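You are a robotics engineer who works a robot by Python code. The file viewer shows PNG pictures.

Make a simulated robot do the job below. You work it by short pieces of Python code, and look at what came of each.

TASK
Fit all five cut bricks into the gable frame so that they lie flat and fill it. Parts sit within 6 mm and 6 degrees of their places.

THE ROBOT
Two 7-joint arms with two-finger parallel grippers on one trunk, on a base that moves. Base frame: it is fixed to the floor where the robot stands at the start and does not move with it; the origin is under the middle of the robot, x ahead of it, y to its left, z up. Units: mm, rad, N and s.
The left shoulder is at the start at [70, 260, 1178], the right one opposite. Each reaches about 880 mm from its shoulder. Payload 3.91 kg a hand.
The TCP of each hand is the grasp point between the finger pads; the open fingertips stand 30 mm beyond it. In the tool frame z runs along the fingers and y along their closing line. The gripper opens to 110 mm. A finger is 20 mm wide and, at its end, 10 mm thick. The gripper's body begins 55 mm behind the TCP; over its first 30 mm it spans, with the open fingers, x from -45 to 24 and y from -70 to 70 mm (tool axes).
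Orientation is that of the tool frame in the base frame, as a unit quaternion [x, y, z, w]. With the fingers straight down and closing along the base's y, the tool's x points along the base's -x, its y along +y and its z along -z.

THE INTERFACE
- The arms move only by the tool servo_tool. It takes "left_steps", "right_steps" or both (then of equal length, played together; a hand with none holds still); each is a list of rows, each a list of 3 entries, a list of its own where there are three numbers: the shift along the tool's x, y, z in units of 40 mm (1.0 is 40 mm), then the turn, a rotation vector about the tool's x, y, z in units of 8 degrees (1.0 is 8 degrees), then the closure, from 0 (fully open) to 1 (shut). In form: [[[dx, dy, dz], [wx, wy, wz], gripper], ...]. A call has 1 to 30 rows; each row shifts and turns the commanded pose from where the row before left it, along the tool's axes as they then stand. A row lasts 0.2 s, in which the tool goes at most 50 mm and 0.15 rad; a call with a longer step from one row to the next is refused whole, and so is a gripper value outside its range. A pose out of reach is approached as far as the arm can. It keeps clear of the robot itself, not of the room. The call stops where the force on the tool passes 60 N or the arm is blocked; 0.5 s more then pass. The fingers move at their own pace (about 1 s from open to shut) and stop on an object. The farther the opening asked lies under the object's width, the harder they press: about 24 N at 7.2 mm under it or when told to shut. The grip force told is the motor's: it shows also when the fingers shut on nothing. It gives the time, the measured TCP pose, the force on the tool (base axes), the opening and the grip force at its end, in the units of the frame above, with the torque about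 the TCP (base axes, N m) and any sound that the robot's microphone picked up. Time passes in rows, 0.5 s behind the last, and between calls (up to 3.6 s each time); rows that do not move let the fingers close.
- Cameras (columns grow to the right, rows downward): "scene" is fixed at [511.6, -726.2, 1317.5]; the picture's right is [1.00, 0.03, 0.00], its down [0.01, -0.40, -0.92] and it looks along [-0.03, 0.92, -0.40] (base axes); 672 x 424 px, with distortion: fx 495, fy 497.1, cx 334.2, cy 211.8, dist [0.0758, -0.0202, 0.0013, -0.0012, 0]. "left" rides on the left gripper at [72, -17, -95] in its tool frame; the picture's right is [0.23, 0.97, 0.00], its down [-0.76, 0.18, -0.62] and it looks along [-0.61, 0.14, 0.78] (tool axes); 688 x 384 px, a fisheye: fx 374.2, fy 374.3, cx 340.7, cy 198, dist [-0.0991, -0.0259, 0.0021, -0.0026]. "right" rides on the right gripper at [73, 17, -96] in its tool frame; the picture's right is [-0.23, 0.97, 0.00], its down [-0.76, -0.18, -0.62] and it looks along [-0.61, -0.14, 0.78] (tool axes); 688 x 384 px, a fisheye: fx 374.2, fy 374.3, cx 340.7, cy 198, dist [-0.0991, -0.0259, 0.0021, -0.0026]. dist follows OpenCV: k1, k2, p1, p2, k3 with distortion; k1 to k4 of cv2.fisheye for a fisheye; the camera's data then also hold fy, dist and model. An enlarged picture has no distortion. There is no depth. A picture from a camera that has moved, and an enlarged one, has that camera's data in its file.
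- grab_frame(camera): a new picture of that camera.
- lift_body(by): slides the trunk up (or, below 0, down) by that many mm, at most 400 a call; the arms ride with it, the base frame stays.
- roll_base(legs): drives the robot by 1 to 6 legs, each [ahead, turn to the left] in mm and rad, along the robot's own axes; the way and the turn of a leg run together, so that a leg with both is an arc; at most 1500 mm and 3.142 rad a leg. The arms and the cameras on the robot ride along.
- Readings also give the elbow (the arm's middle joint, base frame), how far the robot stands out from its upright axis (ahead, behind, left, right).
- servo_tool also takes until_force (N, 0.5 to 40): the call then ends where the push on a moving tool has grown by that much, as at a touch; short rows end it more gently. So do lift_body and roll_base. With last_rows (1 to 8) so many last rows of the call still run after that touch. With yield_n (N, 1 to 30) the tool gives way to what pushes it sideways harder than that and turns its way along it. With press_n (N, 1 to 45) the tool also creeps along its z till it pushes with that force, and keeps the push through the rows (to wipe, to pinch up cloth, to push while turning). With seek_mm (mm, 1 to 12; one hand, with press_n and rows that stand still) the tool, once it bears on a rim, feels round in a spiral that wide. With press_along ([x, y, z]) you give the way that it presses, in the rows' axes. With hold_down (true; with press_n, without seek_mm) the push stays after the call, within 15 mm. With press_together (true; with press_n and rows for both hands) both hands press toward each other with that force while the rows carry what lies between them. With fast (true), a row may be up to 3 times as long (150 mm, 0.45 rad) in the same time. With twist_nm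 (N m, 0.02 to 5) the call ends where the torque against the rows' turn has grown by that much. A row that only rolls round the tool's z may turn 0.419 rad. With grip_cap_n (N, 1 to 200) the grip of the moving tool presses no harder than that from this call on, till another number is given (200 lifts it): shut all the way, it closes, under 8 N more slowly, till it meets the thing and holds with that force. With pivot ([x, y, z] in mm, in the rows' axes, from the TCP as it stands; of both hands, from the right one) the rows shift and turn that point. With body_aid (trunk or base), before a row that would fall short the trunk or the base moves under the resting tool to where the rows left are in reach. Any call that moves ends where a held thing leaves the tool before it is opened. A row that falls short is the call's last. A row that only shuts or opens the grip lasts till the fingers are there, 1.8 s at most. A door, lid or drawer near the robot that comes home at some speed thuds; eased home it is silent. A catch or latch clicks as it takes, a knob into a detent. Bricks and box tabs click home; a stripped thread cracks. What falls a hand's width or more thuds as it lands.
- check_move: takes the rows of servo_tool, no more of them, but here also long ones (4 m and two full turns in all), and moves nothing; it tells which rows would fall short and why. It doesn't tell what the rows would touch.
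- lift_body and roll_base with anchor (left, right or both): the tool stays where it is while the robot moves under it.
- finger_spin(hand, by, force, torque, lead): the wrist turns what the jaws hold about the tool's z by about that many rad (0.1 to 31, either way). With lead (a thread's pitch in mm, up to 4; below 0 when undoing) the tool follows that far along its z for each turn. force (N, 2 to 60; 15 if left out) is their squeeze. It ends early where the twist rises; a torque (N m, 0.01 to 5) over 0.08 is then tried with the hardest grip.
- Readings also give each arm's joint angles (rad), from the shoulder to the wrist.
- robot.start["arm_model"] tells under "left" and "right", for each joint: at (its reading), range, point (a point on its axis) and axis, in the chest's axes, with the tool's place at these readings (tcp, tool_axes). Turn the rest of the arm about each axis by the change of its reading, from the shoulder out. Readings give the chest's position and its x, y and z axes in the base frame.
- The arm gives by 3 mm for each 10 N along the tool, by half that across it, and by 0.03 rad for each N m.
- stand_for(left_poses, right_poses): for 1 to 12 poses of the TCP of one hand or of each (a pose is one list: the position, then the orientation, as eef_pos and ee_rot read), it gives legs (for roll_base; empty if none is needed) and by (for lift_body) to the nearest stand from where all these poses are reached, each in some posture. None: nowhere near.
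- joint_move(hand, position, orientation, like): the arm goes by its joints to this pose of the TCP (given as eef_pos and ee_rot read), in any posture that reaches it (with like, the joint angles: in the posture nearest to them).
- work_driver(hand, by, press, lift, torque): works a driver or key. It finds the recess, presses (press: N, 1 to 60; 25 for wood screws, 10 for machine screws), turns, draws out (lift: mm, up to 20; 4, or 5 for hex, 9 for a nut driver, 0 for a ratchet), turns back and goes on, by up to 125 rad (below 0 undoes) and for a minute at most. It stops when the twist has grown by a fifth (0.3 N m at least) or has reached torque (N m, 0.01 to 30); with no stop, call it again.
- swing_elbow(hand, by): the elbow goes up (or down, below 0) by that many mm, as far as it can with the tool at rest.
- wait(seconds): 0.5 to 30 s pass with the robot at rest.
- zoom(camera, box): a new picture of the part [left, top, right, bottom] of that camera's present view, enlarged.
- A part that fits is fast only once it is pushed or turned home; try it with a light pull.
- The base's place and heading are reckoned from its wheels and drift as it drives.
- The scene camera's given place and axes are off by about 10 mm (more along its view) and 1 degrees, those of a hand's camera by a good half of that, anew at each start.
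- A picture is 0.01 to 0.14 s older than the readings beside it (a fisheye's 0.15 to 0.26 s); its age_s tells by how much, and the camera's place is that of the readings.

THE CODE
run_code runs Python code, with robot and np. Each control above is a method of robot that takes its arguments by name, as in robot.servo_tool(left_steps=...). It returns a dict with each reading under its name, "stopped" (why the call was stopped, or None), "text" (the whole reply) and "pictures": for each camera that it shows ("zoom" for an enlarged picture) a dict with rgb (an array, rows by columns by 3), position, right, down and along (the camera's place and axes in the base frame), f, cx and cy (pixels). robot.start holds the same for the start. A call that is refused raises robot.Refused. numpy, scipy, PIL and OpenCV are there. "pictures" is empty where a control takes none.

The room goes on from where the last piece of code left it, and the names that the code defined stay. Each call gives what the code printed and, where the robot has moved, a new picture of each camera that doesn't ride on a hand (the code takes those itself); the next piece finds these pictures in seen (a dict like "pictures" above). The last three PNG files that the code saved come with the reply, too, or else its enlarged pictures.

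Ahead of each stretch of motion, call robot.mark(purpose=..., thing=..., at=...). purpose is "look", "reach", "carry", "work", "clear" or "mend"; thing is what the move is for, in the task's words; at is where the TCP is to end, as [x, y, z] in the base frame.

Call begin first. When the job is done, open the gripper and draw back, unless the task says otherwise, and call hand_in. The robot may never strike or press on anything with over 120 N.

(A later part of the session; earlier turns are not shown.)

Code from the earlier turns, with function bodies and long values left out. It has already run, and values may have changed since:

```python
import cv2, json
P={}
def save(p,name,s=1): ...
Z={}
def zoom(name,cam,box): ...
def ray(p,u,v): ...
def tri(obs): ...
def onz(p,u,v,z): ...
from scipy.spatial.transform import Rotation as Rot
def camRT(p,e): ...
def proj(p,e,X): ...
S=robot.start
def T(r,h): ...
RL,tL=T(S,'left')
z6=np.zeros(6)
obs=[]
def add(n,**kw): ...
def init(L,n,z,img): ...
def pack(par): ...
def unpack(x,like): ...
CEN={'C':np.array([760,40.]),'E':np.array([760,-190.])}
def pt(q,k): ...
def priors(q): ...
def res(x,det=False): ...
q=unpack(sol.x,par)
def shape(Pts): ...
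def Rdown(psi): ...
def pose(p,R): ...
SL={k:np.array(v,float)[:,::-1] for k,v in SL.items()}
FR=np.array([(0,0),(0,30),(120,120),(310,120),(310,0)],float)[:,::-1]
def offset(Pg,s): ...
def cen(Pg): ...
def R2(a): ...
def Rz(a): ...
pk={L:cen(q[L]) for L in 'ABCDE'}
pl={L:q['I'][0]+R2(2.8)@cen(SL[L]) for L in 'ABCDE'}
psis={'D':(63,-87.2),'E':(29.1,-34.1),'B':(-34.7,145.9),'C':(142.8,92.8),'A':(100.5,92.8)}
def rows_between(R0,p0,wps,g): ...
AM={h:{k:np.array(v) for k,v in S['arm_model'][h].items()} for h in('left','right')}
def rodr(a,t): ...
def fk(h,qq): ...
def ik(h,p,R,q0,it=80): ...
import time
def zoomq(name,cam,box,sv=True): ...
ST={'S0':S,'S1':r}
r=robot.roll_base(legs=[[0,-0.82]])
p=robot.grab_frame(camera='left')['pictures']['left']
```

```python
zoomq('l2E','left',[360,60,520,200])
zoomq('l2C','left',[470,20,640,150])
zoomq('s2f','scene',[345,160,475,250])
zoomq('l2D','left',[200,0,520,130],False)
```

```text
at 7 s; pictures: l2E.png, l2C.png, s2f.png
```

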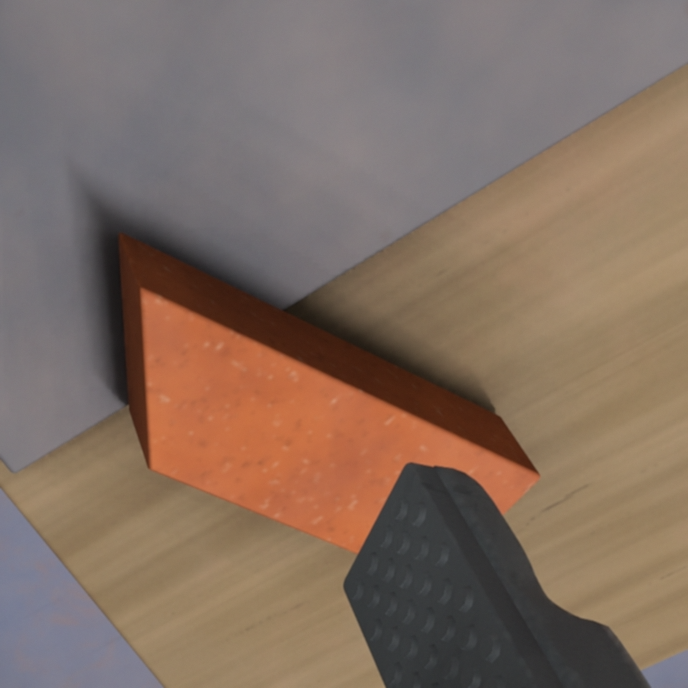

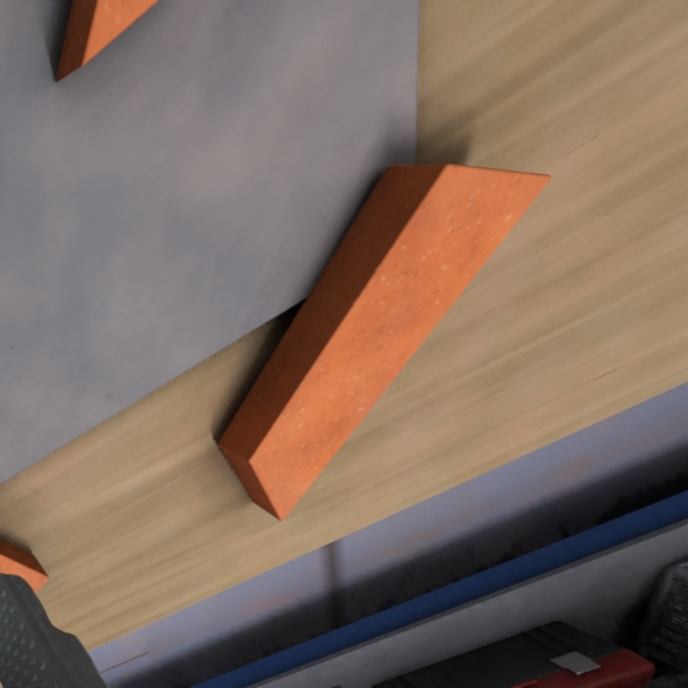

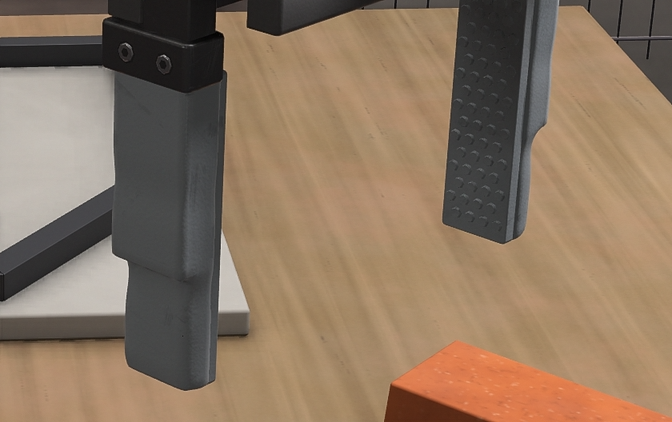

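```python
from scipy.ndimage import map_coordinates,gaussian_filter1d
for n,p in Z.items(): p['st']='S2' if n[1]=='2' else 'S1' if n[1]=='1' else 'S0'
def orth(R): U,_,Vt=np.linalg.svd(R);return U@Vt
def picR(p): return orth(np.array([p['right'],p['down'],p['along']],float).T)
Rm=orth(np.array(S['chest axes']).T@AM['left']['tool_axes'].T).T@picR(P['left'])
print(Rm.round(4).tolist())
TOOL={}
def settool(st,p): TOOL[st]=(picR(p)@Rm.T,np.array(ST[st]['left_eef_pos'],float))
settool('S0',Z['lF3']);settool('S1',Z['l1F']);settool('S2',Z['l2E'])
Q={};PR={}
def prm(k,v,sig,mu=None):
    Q[k]=np.atleast_1d(np.array(v,float));PR[k]=(Q[k].copy() if mu is None else np.ones(len(Q[k]))*mu,np.ones(len(Q[k]))*sig)
prm('e_scene',q['e_scene'],[12,12,16,1,1,1],0);prm('e_left',q['e_left'],[5,5,10,.6,.6,.6],0);prm('e_right',q['e_right'],[5,5,10,.6,.6,.6],0)
prm('odo',[0,0,0],[3,3,1])
for st in ST: prm('n_'+st,z6,[.5,.5,.5,.06,.06,.06])
for k in('zt','zb','zp','zf','h'): prm(k,q[k],30)
prm('s',1.5,1);prm('sf',0,1);prm('wf',15,2);prm('rb',.8,.5);prm('sc',1,.02);prm('fw',[10,0,30],[.5,1.,.7])
for L in 'ABCDE': prm('o'+L,np.zeros(4),.15)
prm('oF',np.zeros(5),.15)
def fit2(A,B):
    a=A-A.mean(0);b=B-B.mean(0);th=np.degrees(np.arctan2((a[:,0]*b[:,1]-a[:,1]*b[:,0]).sum(),(a*b).sum()))
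    return B.mean(0)-R2(th)@A.mean(0),th
CS={L:cen(offset(SL[L],-1.5)) for L in SL}
for L in 'ABCDE':
    t,th=fit2(offset(SL[L],-1.5)-CS[L],q[L])
    if L in 'CE':
        z0,a,b=q[L+'p'];prm(L+'0',[*t,th,z0+(t-CEN[L])@[a,b],np.degrees(b),-np.degrees(a)],100)
    else: prm(L+'0',[*t,th],100)
t,th=fit2(FR,q['I']);prm('F0',[*t,th],100)
STATE={st:{L:L+'0' for L in 'ABCDEF'} for st in ST}
def rv(w):
    w=np.radians(w);t=np.linalg.norm(w);return np.eye(3) if t<1e-12 else rodr(w/t,t)
def rz(a): c,s=np.cos(np.radians(a)),np.sin(np.radians(a));return np.array([[c,-s,0],[s,c,0],[0,0,1.]])
def corr(Q,st,hand='left'):
    R=np.eye(3);t=np.zeros(3)
    if hand=='left':
        n=Q['n_'+st];R=rv(n[3:]);c=TOOL[st][1];t=c-R@c+n[:3]
    if st in('S0','S1'):
        Ro=rz(Q['odo'][2]);R=Ro@R;t=Ro@t+np.r_[Q['odo'][:2],0]
    return R,t
def toolT(Q,st,hand='left'):
    R,t=corr(Q,st,hand);R0,t0=TOOL[st] if hand=='left' else T(ST[st],hand);return R@R0,R@t0+t
def camT(Q,p):
    if '_R' not in p: p['_R']=picR(p)
    e=Q['e_'+p['cam']];R=p['_R']@rv(e[3:]);t=np.array(p['position'])+p['_R']@e[:3]
    if p['cam']!='scene': Rc,tc=corr(Q,p['st'],p['cam']);R=Rc@R;t=Rc@t+tc
    return R,t
def pj(p,R,t,X):
    c=(X-t)@R;return np.stack([p['cx']+p['f']*c[...,0]/c[...,2],p['cy']+p['f']*c[...,1]/c[...,2]],-1)
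FL=np.diag([1.,-1,-1])
def objT(Q,st,L):
    k=STATE[st][L];v=Q[k]
    if L=='F': return rz(v[2]),np.r_[v[:2],Q['zf']]
    if len(v)==3: return rz(v[2]),np.r_[v[:2],(Q['zb'] if k[1]=='0' else Q['zp'])+Q['h']]
    R=rv([v[4],v[5],0])@rz(v[2]);t=v[[0,1,3]]
    if k[1]=='h': Rt,tt=toolT(Q,st);return Rt@FL@R,Rt@FL@t+tt
    return R,t
_oc={}
def poly(Q,L):
    if L=='I': b,s=FR,Q['sf']+Q['oF']
    elif L=='O': b,s=FR,Q['sf']+Q['oF']+Q['wf']
    else: b,s=SL[L]-CS[L],-Q['s']+Q['o'+L]
    k=(L,Q['sc'][0],*s)
    if k not in _oc:
        if len(_oc)>3000:_oc.clear()
        _oc[k]=offset(b*Q['sc'],s)
    return _oc[k]
def geom(Q,st,L):
    # edges: a,b,n1,n2 (3n x 3)
    R,t=objT(Q,st,'F' if L in 'IO' else L);Pg=poly(Q,L);n=len(Pg)
    h=(Q['zf']-Q['zp'])[0] if L in 'IO' else Q['h'][0]
    top=np.c_[Pg,np.zeros(n)]@R.T+t;bot=top-h*R[:,2]
    nx=np.r_[1:n,0];pv=np.r_[n-1,0:n-1]
    e=Pg[nx]-Pg;e=e/np.linalg.norm(e,axis=1)[:,None];N=np.c_[e[:,1],-e[:,0],np.zeros(n)]@R.T
    if L=='I':N=-N
    U=np.tile(R[:,2],(n,1))
    return np.r_[top,bot,top],np.r_[top[nx],bot[nx],bot],np.r_[U,-U,N[pv]],np.r_[N,N,N]
def edges(Q,st,L,c):
    a,b,n1,n2=geom(Q,st,L)
    f1=((c-a)*n1).sum(1)>0;f2=((c-a)*n2).sum(1)>0
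    if L not in 'IO':
        r=Q['rb'][0];bis=n1+n2;ctr=-r*bis/(1+(n1*n2).sum(1))[:,None];bis=bis/np.linalg.norm(bis,axis=1)[:,None]
        m=np.cross(b-a,c-a);m=m/np.linalg.norm(m,axis=1)[:,None];m=m*np.sign((m*bis).sum(1))[:,None]
        d=ctr+r*np.where((f1&f2)[:,None],bis,m);a=a+d;b=b+d
    return a,b,f1,f2,n1,n2
def solids(Q,st):
    out=[]
    def prism(Pg,R,t,z0,z1):
        e=np.roll(Pg,-1,0)-Pg;e=e/np.linalg.norm(e,axis=1)[:,None];N=np.c_[e[:,1],-e[:,0]]
        Nn=np.r_[np.c_[N,np.zeros(len(N))],[[0,0,1],[0,0,-1]]];d=np.r_[(N*Pg).sum(1),z1,-z0]
        Nw=Nn@R.T;return Nw,d+Nw@t
    for L in 'ABCDE': out.append((L,*prism(poly(Q,L),*objT(Q,st,L),-Q['h'][0],0)))
    I,O=poly(Q,'I'),poly(Q,'O')
    for i in range(5): j=(i+1)%5;out.append(('F',*prism(np.array([I[i],O[i],O[j],I[j]]),*objT(Q,st,'F'),(Q['zp']-Q['zf'])[0],0)))
    for hand in('left','right'):
        R,t=toolT(Q,st,hand);w=ST[st][hand+'_grip_width']/2
        bx=lambda x0,x1,y0,y1:np.array([[x0,min(y0,y1)],[x1,min(y0,y1)],[x1,max(y0,y1)],[x0,max(y0,y1)]],float)
        for sg in(1,-1):
            out.append(('g',*prism(bx(-10,10,sg*w,sg*(w+12)),R,t,-60,30)));out.append(('g',*prism(bx(-11,11,sg*w,sg*(w+19)),R,t,-60,3)));out.append(('g',*prism(bx(-15,15,sg*w,sg*(w+24)),R,t,-80,-38)))
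        out.append(('g',*prism(bx(-50,26,-72,72),R,t,-88,-50)))
        out.append(('G',*prism(bx(-65,50,-72,72),R,t,-300,-85)))
    return out
def hidden(X,c,sol,L):
    hid=np.zeros(len(X),bool);D=c-X
    for k,N,d in sol:
        own=k==L or (k=='F' and L in 'IO')
        dd=d+(-1.5 if own and k!='F' else -.3 if own else 1.5 if k in 'gG' else .5)
        num=dd-X@N.T;den=D@N.T
        with np.errstate(all='ignore'): tt=num/den
        t1=np.where(den>0,tt,np.inf).min(1);t0=np.where(den<0,tt,-np.inf).max(1)
        hid|=np.minimum(t1,1)>np.maximum(t0,0)
    return hid
EO={}
def measure(n,w=8,objs='ABCDEIO'):
    p=Z[n];R,c=camT(Q,p);sol=solids(Q,p['st']);img=p['rgb'].astype(float);H,W_=img.shape[:2];out=[]
    for L in objs:
        a,b,f1,f2,n1,n2=edges(Q,p['st'],L,c);nv=len(a)//3
        for i in range(len(a)):
            if not(f1[i] or f2[i]): continue
            if L in 'IO' and i>=2*nv: continue
            X=a[i]+np.linspace(.07,.93,60)[:,None]*(b[i]-a[i]);dep=(X-c)@R[:,2];uv=pj(p,R,c,X)
            m=w+3
            ok=(dep>20)&(uv[:,0]>m)&(uv[:,0]<W_-m)&(uv[:,1]>m)&(uv[:,1]<H-m)
            if ok.sum()<8: continue
            ok&=~hidden(X,c,sol,L)
            if ok.sum()<8: continue
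            X=X[ok];uv=uv[ok];d=uv[-1]-uv[0];ln=np.linalg.norm(d)
            if ln<20: continue
            d/=ln;nn=np.array([-d[1],d[0]]);ww=w
            if i<2*nv and f2[i]:
                j=(i+nv)%(2*nv);sep=abs((pj(p,R,c,X[len(X)//2]+a[j]-a[i])-uv[len(X)//2])@nn)
                if sep<5: continue
                ww=min(w,sep*.5)
            s=np.arange(-ww-2,ww+2.01,.25)
            pr=0
            for o in(-1.5,0,1.5):
                G=uv[:,None]+s[None,:,None]*nn+o*d
                pr=pr+np.stack([map_coordinates(img[...,k],[G[...,1],G[...,0]],order=1,mode='nearest') for k in range(3)],-1)/3
            g=np.linalg.norm(gaussian_filter1d(pr,3,axis=1,order=1),axis=2)*4
            g=g[:,8:-8];s=s[8:-8];k=g.argmax(1);gm=g.max(1);off=s[k];tt=(uv-uv[0])@d
            gd=(gm>2.5)&(k>0)&(k<len(s)-1)
            if gd.sum()<7: continue
            idx=np.where(gd)[0];best=None;rs=np.random.RandomState(0)
            for _ in range(40):
                i1,i2=rs.choice(idx,2,replace=False)
                if abs(tt[i1]-tt[i2])<ln*.2: continue
                sl=(off[i1]-off[i2])/(tt[i1]-tt[i2]);inl=gd&(np.abs(off-off[i1]-sl*(tt-tt[i1]))<.7)
                if best is None or inl.sum()>best.sum(): best=inl
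            if best is None or best.sum()<max(7,.55*len(tt)): continue
            co=np.polyfit(tt[best],off[best],1);te=np.percentile(tt[best],[12,88])
            pts=uv[0]+te[:,None]*d+np.polyval(co,te)[:,None]*nn
            mmpx=p['f']/dep[ok].mean()
            sig=np.hypot(.35,mmpx*(.12 if (f1[i] and f2[i] and L not in 'IO') or i>=nv else .06))*(1.5 if i>=nv else 1)
            out.append((L,i,pts,sig))
    EO[n]=out
PO=[]  # fingertip points: image, hand, sx, sy, uv, sigma
for n,k,uv in obs:
    if k[0] in 'LR': PO.append((n,'left' if k[0]=='L' else 'right',1 if k[1]=='p' else -1,1 if k[2]=='p' else -1,uv,3. if not(n=='sRf' and k[2]=='m') else 6.))
PO+=[('s2f','left',1,1,np.array([442,225.]),2),('s2f','left',-1,1,np.array([505,244.]),2),('s2f','left',-1,-1,np.array([215,382.]),2)]
def imres(Q,n,det=False):
    p=Z[n];R,c=camT(Q,p);r=[];ch={}
    for L,i,pts,sig in EO.get(n,[]):
        if L not in ch:
            a,b=edges(Q,p['st'],L,c)[:2];l=np.cross((a-c)@R,(b-c)@R);ch[L]=l/np.hypot(l[:,0],l[:,1])[:,None]
        l=ch[L][i];r.append(((pts[:,0]-p['cx'])*l[0]+(pts[:,1]-p['cy'])*l[1]+p['f']*l[2])/(1 if det else sig))
    for m,hand,sx,sy,uv,sig in PO:
        if m==n:
            Rt,tt=toolT(Q,p['st'],hand);f=Q['fw'];r.append((pj(p,R,c,tt+Rt@[sx*f[0],sy*(ST[p['st']][hand+'_grip_width']/2+f[1]),f[2]])-uv)/(1 if det else sig))
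    return np.concatenate(r) if r else np.zeros(0)
class Spy(dict):
    def __getitem__(s,k): s.used.add(k);return dict.__getitem__(s,k)
COV={}
def solve(ims,free=None,it=4):
    free=list(Q) if free is None else free
    ix={};i=0
    for k in free: ix[k]=i;i+=len(Q[k])
    for _ in range(it):
        H=np.zeros((i,i));g=np.zeros(i);allr=[]
        for n in ims:
            sp=Spy(Q);sp.used=set();r=imres(sp,n)
            if not len(r): continue
            allr.append(r);w=1/(1+(r/2.5)**2) if _>0 else 1/np.sqrt(1+(r/2.5)**2);J=np.zeros((len(r),i))
            for k in sp.used&set(free):
                for j in range(len(Q[k])):
                    o=Q[k][j];Q[k][j]=o+1e-4;J[:,ix[k]+j]=(imres(Q,n)-r)/1e-4;Q[k][j]=o
            H+=J.T@(J*w[:,None]);g+=J.T@(w*r)
        for k in free:
            mu,sg=PR[k];s=np.arange(ix[k],ix[k]+len(mu));H[s,s]+=1/sg**2;g[s]+=(Q[k]-mu)/sg**2
        C=np.linalg.inv(H);dx=-C@g
        for k in free: Q[k]=Q[k]+dx[ix[k]:ix[k]+len(Q[k])];COV[k]=np.sqrt(np.diag(C))[ix[k]:ix[k]+len(Q[k])]
    r=np.concatenate(allr);return len(r),float(np.median(np.abs(r))),float((np.abs(r)>3).mean())
def overlay(n,name=None,s=2):
    p=Z[n];R,c=camT(Q,p);sol=solids(Q,p['st']);im=cv2.resize(p['rgb'],None,fx=s,fy=s,interpolation=cv2.INTER_CUBIC)
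    for L in 'ABCDEIO':
        a,b,f1,f2,_,_=edges(Q,p['st'],L,c)
        for i in range(len(a)):
            if not(f1[i] or f2[i]): continue
            X=a[i]+np.linspace(0,1,int(np.linalg.norm(b[i]-a[i])/2)+2)[:,None]*(b[i]-a[i]);ok=((X-c)@R[:,2]>20)&~hidden(X,c,sol,L)
            for u in (pj(p,R,c,X[ok])+.5)*s-.5:
                if abs(u).max()<5000: cv2.circle(im,(int(round(u[0])),int(round(u[1]))),1,(0,255,255),-1)
    for L,i,pts,sig in EO.get(n,[]):
        for u in (pts+.5)*s-.5: cv2.circle(im,(int(round(u[0])),int(round(u[1]))),4,(0,255,0),1)
    if name!='': save(im,name or n+'_o.png')
    return im
IMS=['zf','zAB','zC','zD','zE','rD','rA','rF','rfa','rfb','lF1','lF3','lC','lCE','lfa','lfb','sRf','sLf','l1F','l2E','l2C','l2D','s2f']
def show(keys=None):
    for k in keys or Q: print(k,Q[k].round(3).tolist(),'+-',COV.get(k,np.zeros(1)).round(2).tolist())
t0=time.time()
for w in(14,7,4):
    for n in IMS: measure(n,w if n[1]=='2' else min(w,7))
    print(solve(IMS),time.time()-t0)
show()
for n in IMS: r=imres(Q,n,True);print(n,len(r),np.sqrt(np.mean(r**2)).round(2) if len(r) else '')
overlay('l2D');overlay('zf');overlay('l2E')
```

```text
[[0.2271, -0.7617, -0.6068], [0.9739, 0.1773, 0.1419], [-0.0005, -0.6232, 0.7821]]
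(364, 0.41080784204871407, 0.024725274725274724) 1.738842487335205
(374, 0.4218380600494944, 0.034759358288770054) 3.4852516651153564
(384, 0.4236593244016288, 0.018229166666666668) 5.201923370361328
e_scene [-6.347, 7.937, -8.711, 0.173, 1.298, 0.86] +- [1.45, 0.8, 0.89, 0.02, 0.12, 0.07]
e_left [-4.835, 0.445, -14.365, -0.029, 0.176, 0.531] +- [0.26, 0.5, 0.71, 0.07, 0.07, 0.06]
e_right [2.086, 3.712, 2.382, 0.473, 0.526, -0.718] +- [0.21, 0.49, 0.7, 0.06, 0.05, 0.04]
odo [-2.455, -3.311, -0.322] +- [0.72, 1.51, 0.13]
n_S0 [0.208, -0.168, -0.666, 0.031, 0.033, 0.021] +- [0.37, 0.38, 0.31, 0.05, 0.05, 0.05]
n_S1 [-0.14, 0.072, -0.216, -0.025, -0.009, -0.0] +- [0.38, 0.38, 0.36, 0.05, 0.05, 0.05]
n_S2 [0.079, 0.107, 0.955, -0.01, -0.027, -0.01] +- [0.49, 0.49, 0.36, 0.06, 0.06, 0.06]
zt [852.457] +- [30.0]
zb [861.453] +- [0.82]
zp [863.406] +- [0.83]
zf [876.693] +- [0.82]
h [30.632] +- [0.11]
s [1.332] +- [0.08]
sf [0.324] +- [0.16]
wf [15.468] +- [0.07]
rb [0.127] +- [0.13]
sc [0.999] +- [0.0]
fw [9.639, 0.578, 30.074] +- [0.11, 0.18, 0.69]
oA [-0.026, -0.044, 0.007, -0.055] +- [0.12, 0.13, 0.11, 0.12]
oB [0.035, -0.05, 0.065, -0.04] +- [0.12, 0.12, 0.12, 0.13]
oC [0.115, -0.125, 0.04, -0.1] +- [0.13, 0.13, 0.13, 0.14]
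oD [0.072, -0.075, 0.103, -0.017] +- [0.12, 0.12, 0.12, 0.12]
oE [-0.027, 0.081, -0.022, 0.065] +- [0.13, 0.12, 0.14, 0.12]
oF [0.106, -0.052, -0.039, 0.074, -0.081] +- [0.14, 0.11, 0.12, 0.14, 0.15]
A0 [389.169, -2.308, 10.003] +- [0.71, 0.87, 0.14]
B0 [500.233, 5.946, -178.154] +- [0.71, 0.73, 0.16]
C0 [747.941, 58.375, 52.74, 888.631, -0.029, 5.15] +- [0.85, 0.77, 0.15, 0.82, 0.12, 0.1]
D0 [426.068, -197.489, 152.392] +- [0.61, 0.76, 0.16]
E0 [750.665, -189.63, 65.57, 888.19, -0.366, 6.899] +- [0.64, 0.72, 0.15, 0.83, 0.17, 0.11]
F0 [475.01, 247.795, 2.304] +- [1.14, 0.9, 0.14]
zf 28 0.3
zAB 28 0.61
zC 18 0.66
zD 18 0.68
zE 18 0.75
rD 18 0.47
rA 28 0.41
rF 32 0.23
rfa 4 0.73
rfb 26 0.59
lF1 8 0.32
lF3 18 0.22
lC 52 0.31
lCE 10 0.2
lfa 10 0.34
lfb 4 1.09
sRf 8 8.41
sLf 6 5.42
l1F 18 0.19
l2E 2 2.92
l2C 4 1.1
l2D 0 
s2f 26 1.84
at 7 s; pictures: l2D_o.png, zf_o.png, l2E_o.png
```

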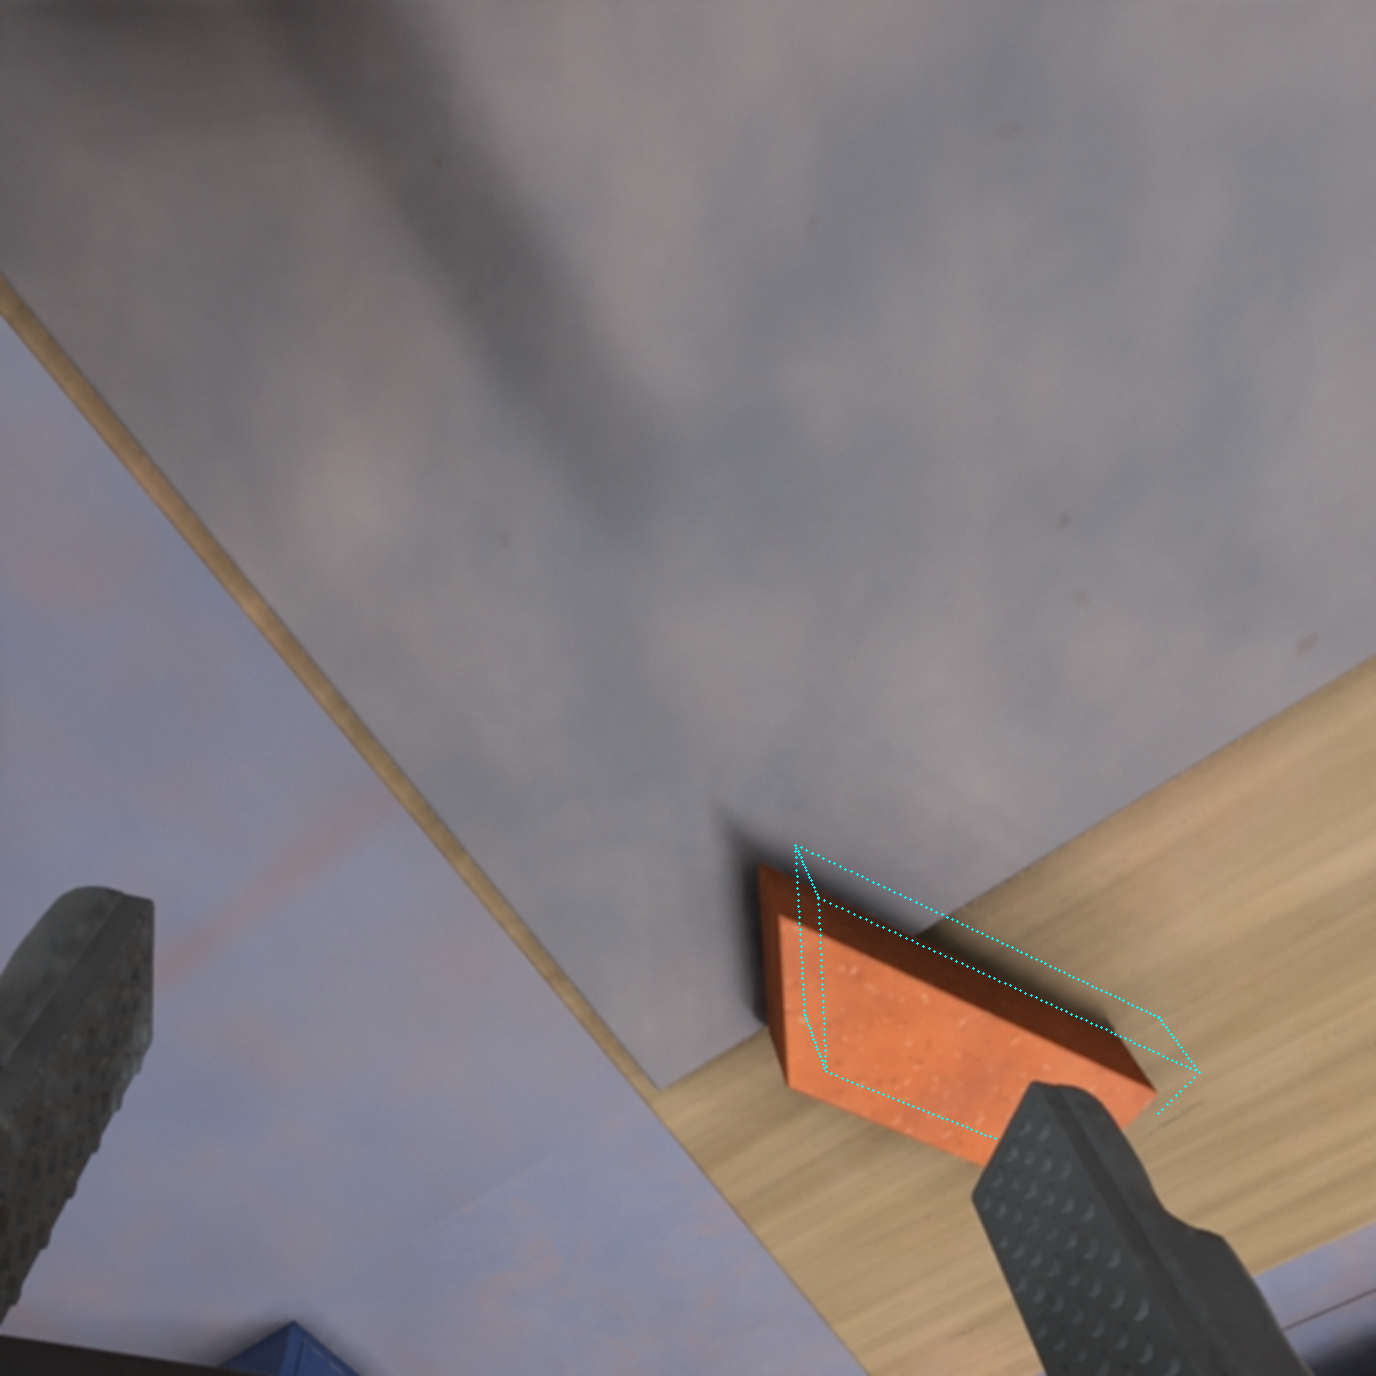

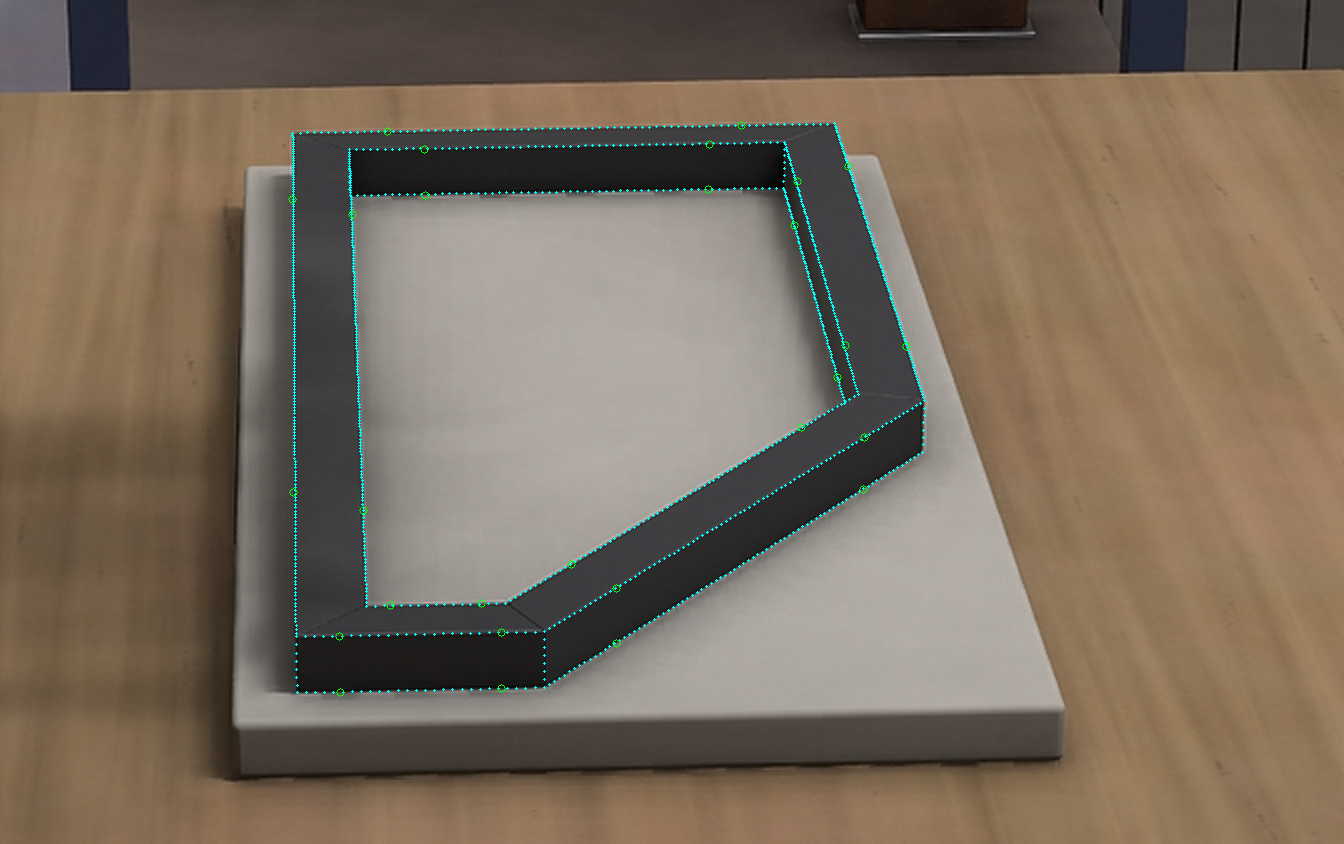

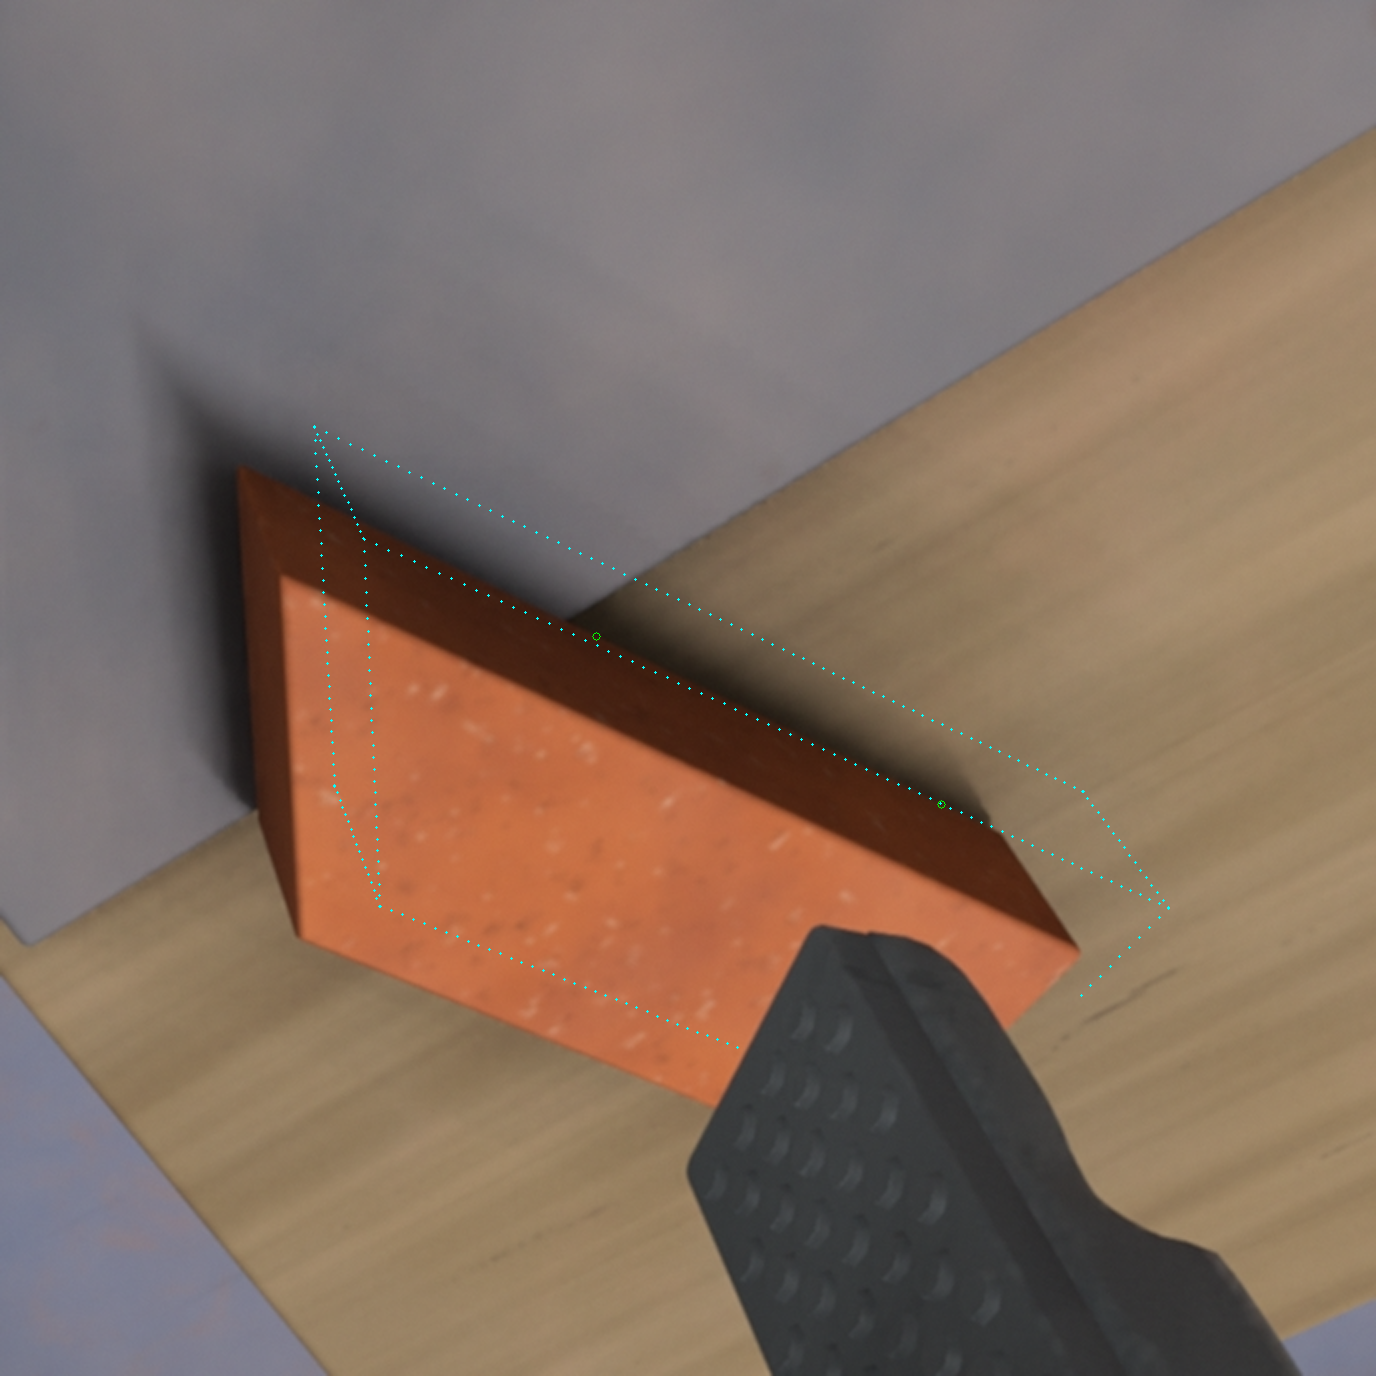

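```python
def seed(n,L,**c):
    # c: v0=(u,v).. top corners -> pseudo edge observations
    nv=5 if L in 'IO' else 4
    for k,uv in c.items():
        i=int(k[1]);pts=np.array([uv,uv],float)
        EO.setdefault(n,[]).extend([(L,i,pts,1.5),(L,(i-1)%nv,pts,1.5)])
for n in('l2E','l2C','l2D'):EO[n]=[]
seed('l2E','E',v0=(140,287),v1=(150,469),v3=(540,476))
seed('l2C','C',v0=(447,165),v1=(249,461),v2=(281,520),v3=(551,176))
for st in ST: PR['n_'+st]=(z6.copy(),np.array([1.5,1.5,1.5,.2,.2,.2]))
PR['odo']=(np.zeros(3),np.array([4,4,2.]))
print(solve(IMS,it=12))
for w in(7,4):
    for n in IMS: measure(n,w)
    print(solve(IMS))
show()
for n in IMS: r=imres(Q,n,True);print(n,len(r),np.sqrt(np.mean(r**2)).round(2) if len(r) else '')
for n in('sRf','sLf','s2f'): print(imres(Q,n,True)[-8:])
overlay('l2C')
```

```text
(406, 0.4078464411248477, 0.007389162561576354)
(428, 0.4155158819439304, 0.03271028037383177)
(434, 0.4484554521003, 0.009216589861751152)
e_scene [-15.308, 9.773, -15.692, 0.151, 2.019, 1.185] +- [2.35, 0.98, 1.89, 0.02, 0.18, 0.09]
e_left [-4.761, 0.389, -15.622, -0.152, 0.182, 0.489] +- [0.41, 0.58, 0.75, 0.13, 0.12, 0.1]
e_right [2.169, 3.779, 1.555, 0.434, 0.504, -0.73] +- [0.24, 0.5, 0.77, 0.07, 0.07, 0.07]
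odo [-0.707, -3.919, -1.131] +- [1.65, 2.27, 0.2]
n_S0 [0.276, -0.542, -1.196, 0.018, 0.144, -0.0] +- [0.85, 1.04, 0.46, 0.11, 0.13, 0.11]
n_S1 [-0.443, 0.097, -0.349, -0.122, 0.011, -0.019] +- [0.92, 1.05, 0.7, 0.14, 0.15, 0.12]
n_S2 [0.335, 0.765, -1.999, 0.046, -0.294, 0.028] +- [1.4, 1.42, 0.45, 0.12, 0.13, 0.18]
zt [852.457] +- [30.0]
zb [862.448] +- [0.95]
zp [864.362] +- [0.95]
zf [877.632] +- [0.93]
h [30.642] +- [0.12]
s [1.303] +- [0.08]
sf [0.296] +- [0.16]
wf [15.451] +- [0.08]
rb [0.197] +- [0.12]
sc [0.998] +- [0.0]
fw [9.662, 0.975, 30.084] +- [0.11, 0.2, 0.69]
oA [-0.031, -0.054, 0.01, -0.068] +- [0.12, 0.13, 0.11, 0.12]
oB [0.032, -0.044, 0.058, -0.035] +- [0.12, 0.12, 0.12, 0.13]
oC [0.085, -0.011, 0.078, -0.009] +- [0.13, 0.13, 0.13, 0.13]
oD [0.078, -0.081, 0.111, -0.018] +- [0.12, 0.12, 0.12, 0.12]
oE [-0.101, 0.073, -0.081, 0.012] +- [0.12, 0.12, 0.13, 0.12]
oF [0.078, -0.049, -0.015, 0.048, -0.054] +- [0.14, 0.11, 0.12, 0.14, 0.15]
A0 [390.565, -8.613, 9.21] +- [1.63, 1.6, 0.2]
B0 [501.628, -1.922, -178.955] +- [1.6, 1.53, 0.21]
C0 [749.906, 46.854, 51.929, 889.632, 0.049, 5.113] +- [1.74, 1.74, 0.21, 0.93, 0.11, 0.09]
D0 [424.704, -204.113, 151.592] +- [1.46, 1.48, 0.22]
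E0 [749.138, -200.852, 64.619, 889.264, -0.455, 6.709] +- [1.5, 1.62, 0.2, 0.94, 0.13, 0.09]
F0 [479.786, 239.912, 1.508] +- [2.11, 1.81, 0.2]
zf 28 0.32
zAB 28 0.61
zC 18 0.58
zD 18 0.68
zE 18 0.9
rD 18 0.47
rA 30 0.56
rF 32 0.24
rfa 4 0.47
rfb 26 0.46
lF1 8 0.33
lF3 18 0.25
lC 52 0.31
lCE 10 0.24
lfa 10 0.79
lfb 4 1.89
sRf 8 6.78
sLf 6 2.79
l1F 18 0.17
l2E 14 0.4
l2C 28 0.6
l2D 12 0.51
s2f 26 1.53
[  2.51   2.11   0.37   2.    10.37 -11.03   4.65 -10.11]
[ 1.27 -3.99 -3.55 -4.03 -0.32 -0.38]
[ 0.06 -0.01  4.68 -2.75  3.47 -0.89  4.14 -0.06]
at 7 s; pictures: l2C_o.png
```

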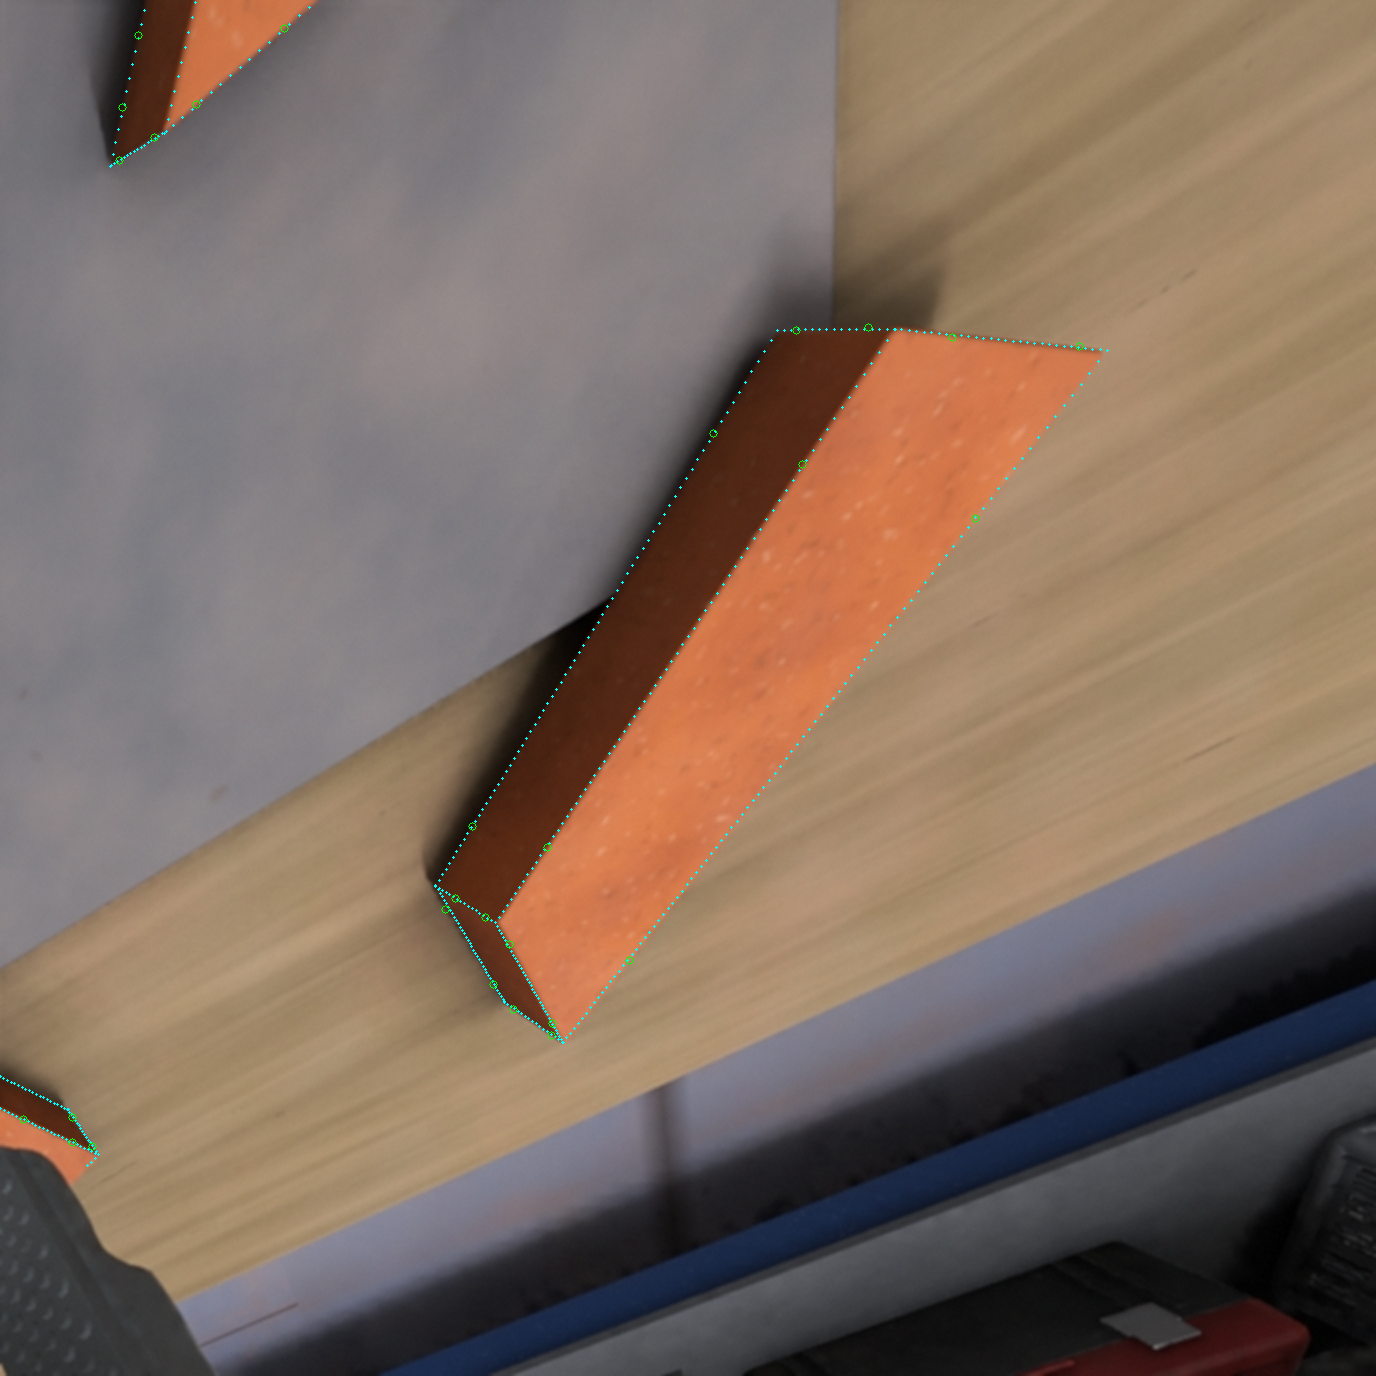

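```python
from scipy.spatial.transform import Slerp
CUR='S2'
GY={'D':-36.87,'E':-36.87,'B':143.13,'C':90.,'A':90.}
def gpoint(L):
    Pg=poly(Q,L)
    if L=='D':
        n=np.array([.6,.8]);w=(Pg[3]-Pg[1])@n;return Pg[1]+n*w/2,w
    y=R2(GY[L])@[0,1];s=Pg@y;return y*(s.max()+s.min())/2,s.max()-s.min()
def grasp(L,depth):
    R,t=objT(Q,CUR,L);g,w=gpoint(L)
    return R@Rdown(GY[L]),t+R@np.r_[g,30-depth]
def clos(w): return float(np.clip(1-w/110,0,1))
def sstep(x): x=np.clip(x,0,1);return x*x*(3-2*x)
def psi_of(R): return np.degrees(np.arctan2(R[1,0],R[0,0]))
def plan(R0,p0,pts,R1,g0,g1,dpsi=None,rad=45,vmax=44,wmax=.138,clear=0,settle=0,ramp=2.5):
    # polyline with rounded corners; turn and grip change between 'clear' mm after start and 'settle' mm before end
    W=[np.array(p0,float)]+[np.array(p,float) for p in pts];C=[W[0]]
    for i in range(1,len(W)-1):
        a,b=W[i-1]-W[i],W[i+1]-W[i];la,lb=np.linalg.norm(a),np.linalg.norm(b)
        A=W[i]+a/la*min(rad,la*(.65 if i==1 else .5));B=W[i]+b/lb*min(rad,lb*(.65 if i==len(W)-2 else .5))
        C+=[(1-t)**2*A+2*t*(1-t)*W[i]+t*t*B for t in np.linspace(0,1,15)]
    C=np.array(C+[W[-1]]);s=np.r_[0,np.cumsum(np.linalg.norm(np.diff(C,axis=0),axis=1)+1e-9)];Ln=s[-1]
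    if dpsi is None: dpsi=(psi_of(R1)-psi_of(R0)+180)%360-180
    rest=Rot.from_matrix((rz(dpsi)@R0).T@R1).as_rotvec();ang=np.hypot(np.radians(dpsi),np.linalg.norm(rest))
    ss=np.linspace(0,Ln,800);fr=np.clip((ss-clear)/(Ln-clear-settle),0,1)
    if clear or settle: fr=.5*fr+.5*sstep(fr)
    c=np.r_[0,np.cumsum(np.maximum(np.diff(ss)/vmax,np.diff(fr)*ang/wmax))]
    n=1
    while True:
        v=np.minimum(1,np.minimum(np.arange(n)+.75,n-np.arange(n)-.25)/ramp)
        if v.sum()>=c[-1]: break
        n+=1
    sk=np.interp(np.cumsum(v)/v.sum()*c[-1],c,ss);fk_=np.interp(sk,ss,fr)
    wps=[(np.array([np.interp(x,s,C[:,j]) for j in range(3)]),rz(dpsi*f)@R0@Rot.from_rotvec(rest*f).as_matrix()) for x,f in zip(sk,fk_)]
    rows=rows_between(R0,np.array(p0,float),wps,0)
    for r_,f in zip(rows,fk_): r_[2]=float(g0+(g1-g0)*min(1,f*2))
    return rows
def brief(r):
    print({k:r[k] for k in r if k.startswith('left_') or k in('stopped','clock','chest position','robot x, y, heading')})
    ex=[l for l in r['text'].split('\n') if not l.startswith(('left_','right_','clock','chest','robot x','stands','trunk'))]
    if ex: print(ex)
def station(st,r,**state):
    global CUR
    ST[st]=r;STATE[st]={**STATE[CUR],**state}
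    p=robot.grab_frame(camera='left')['pictures']['left'];p['cam']='left';p['st']=st;Z[st+'raw']=p;settool(st,p)
    prm('n_'+st,z6,[1.,1.,1.,.12,.12,.12]);CUR=st
def shot(tag,cam,box):
    n=CUR+tag;p=zoomq(n,cam,[int(b) for b in box],False);p['st']=CUR;return n
def sbox(X,w=120):
    u,v=proj(P['scene'],Q['e_scene'],np.array(X,float))[0];h=w*422/672
    u=np.clip(u,w/2,672-w/2);v=np.clip(v,h/2,424-h/2);return [u-w/2,v-h/2,u+w/2,v+h/2]
def err(R,p):
    R0,p0=TOOL[CUR];print('off aim',p0-p,np.degrees(Rot.from_matrix(R0@R.T).as_rotvec()))
Rg,pg=grasp('D',13);print(psi_of(Rg),pg,gpoint('D'))
R0,p0=TOOL[CUR]
aim=pg+[0,0,50]
rows=plan(R0,p0,[pg+[0,0,95],aim],Rg,0,clos(86))
c=robot.check_move(left_steps=rows);print(len(rows),c['text'])
if 'every row' in c['text']:
    robot.mark(purpose='reach',thing='smallest cut brick',at=pg.round().tolist())
    r=robot.servo_tool(left_steps=rows);brief(r);station('S3',r);err(Rg,aim)
    shot('a','left',[200,0,500,260]);shot('b','left',[420,0,660,200]);shot('s','scene',sbox(aim-[0,0,45],190))
    overlay('S3a',s=1);overlay('S3b',s=1);overlay('S3s',s=1)
```

```text
114.72171973889449 [ 430.03 -197.15  910.09] (array([-1.37, -8.65]), np.float64(64.71470190690036))
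8 every row is in reach
{'stopped': None, 'clock': 8.8, 'left_eef_pos': [431.0, -197.7, 960.5], 'left_ee_rot': [0.539, 0.843, 0.001, 0.0], 'left_force': [-0.2, -0.2, 0.4], 'left_ft_torque': [0.02, 0.0, -0.02], 'left_grip_width': 86.2, 'left_grasp_force': 0.0, 'left_joint angles': [1.48, 0.396, -2.128, 1.869, -1.023, -0.244, 2.691], 'left_elbow': [570.0, -58.8, 1353.2], 'robot x, y, heading': [-0.9, 1.2, -0.833], 'chest position': [-0.1, 0.4, 1400.6]}
["left joints allow a turn about the tool's z of: [5.76, -0.349]"]
off aim [ 0.97 -0.55  0.41] [ 0.02 -0.04  0.16]
at 9 s; pictures: scene, S3a_o.png, S3b_o.png, S3s_o.png
```

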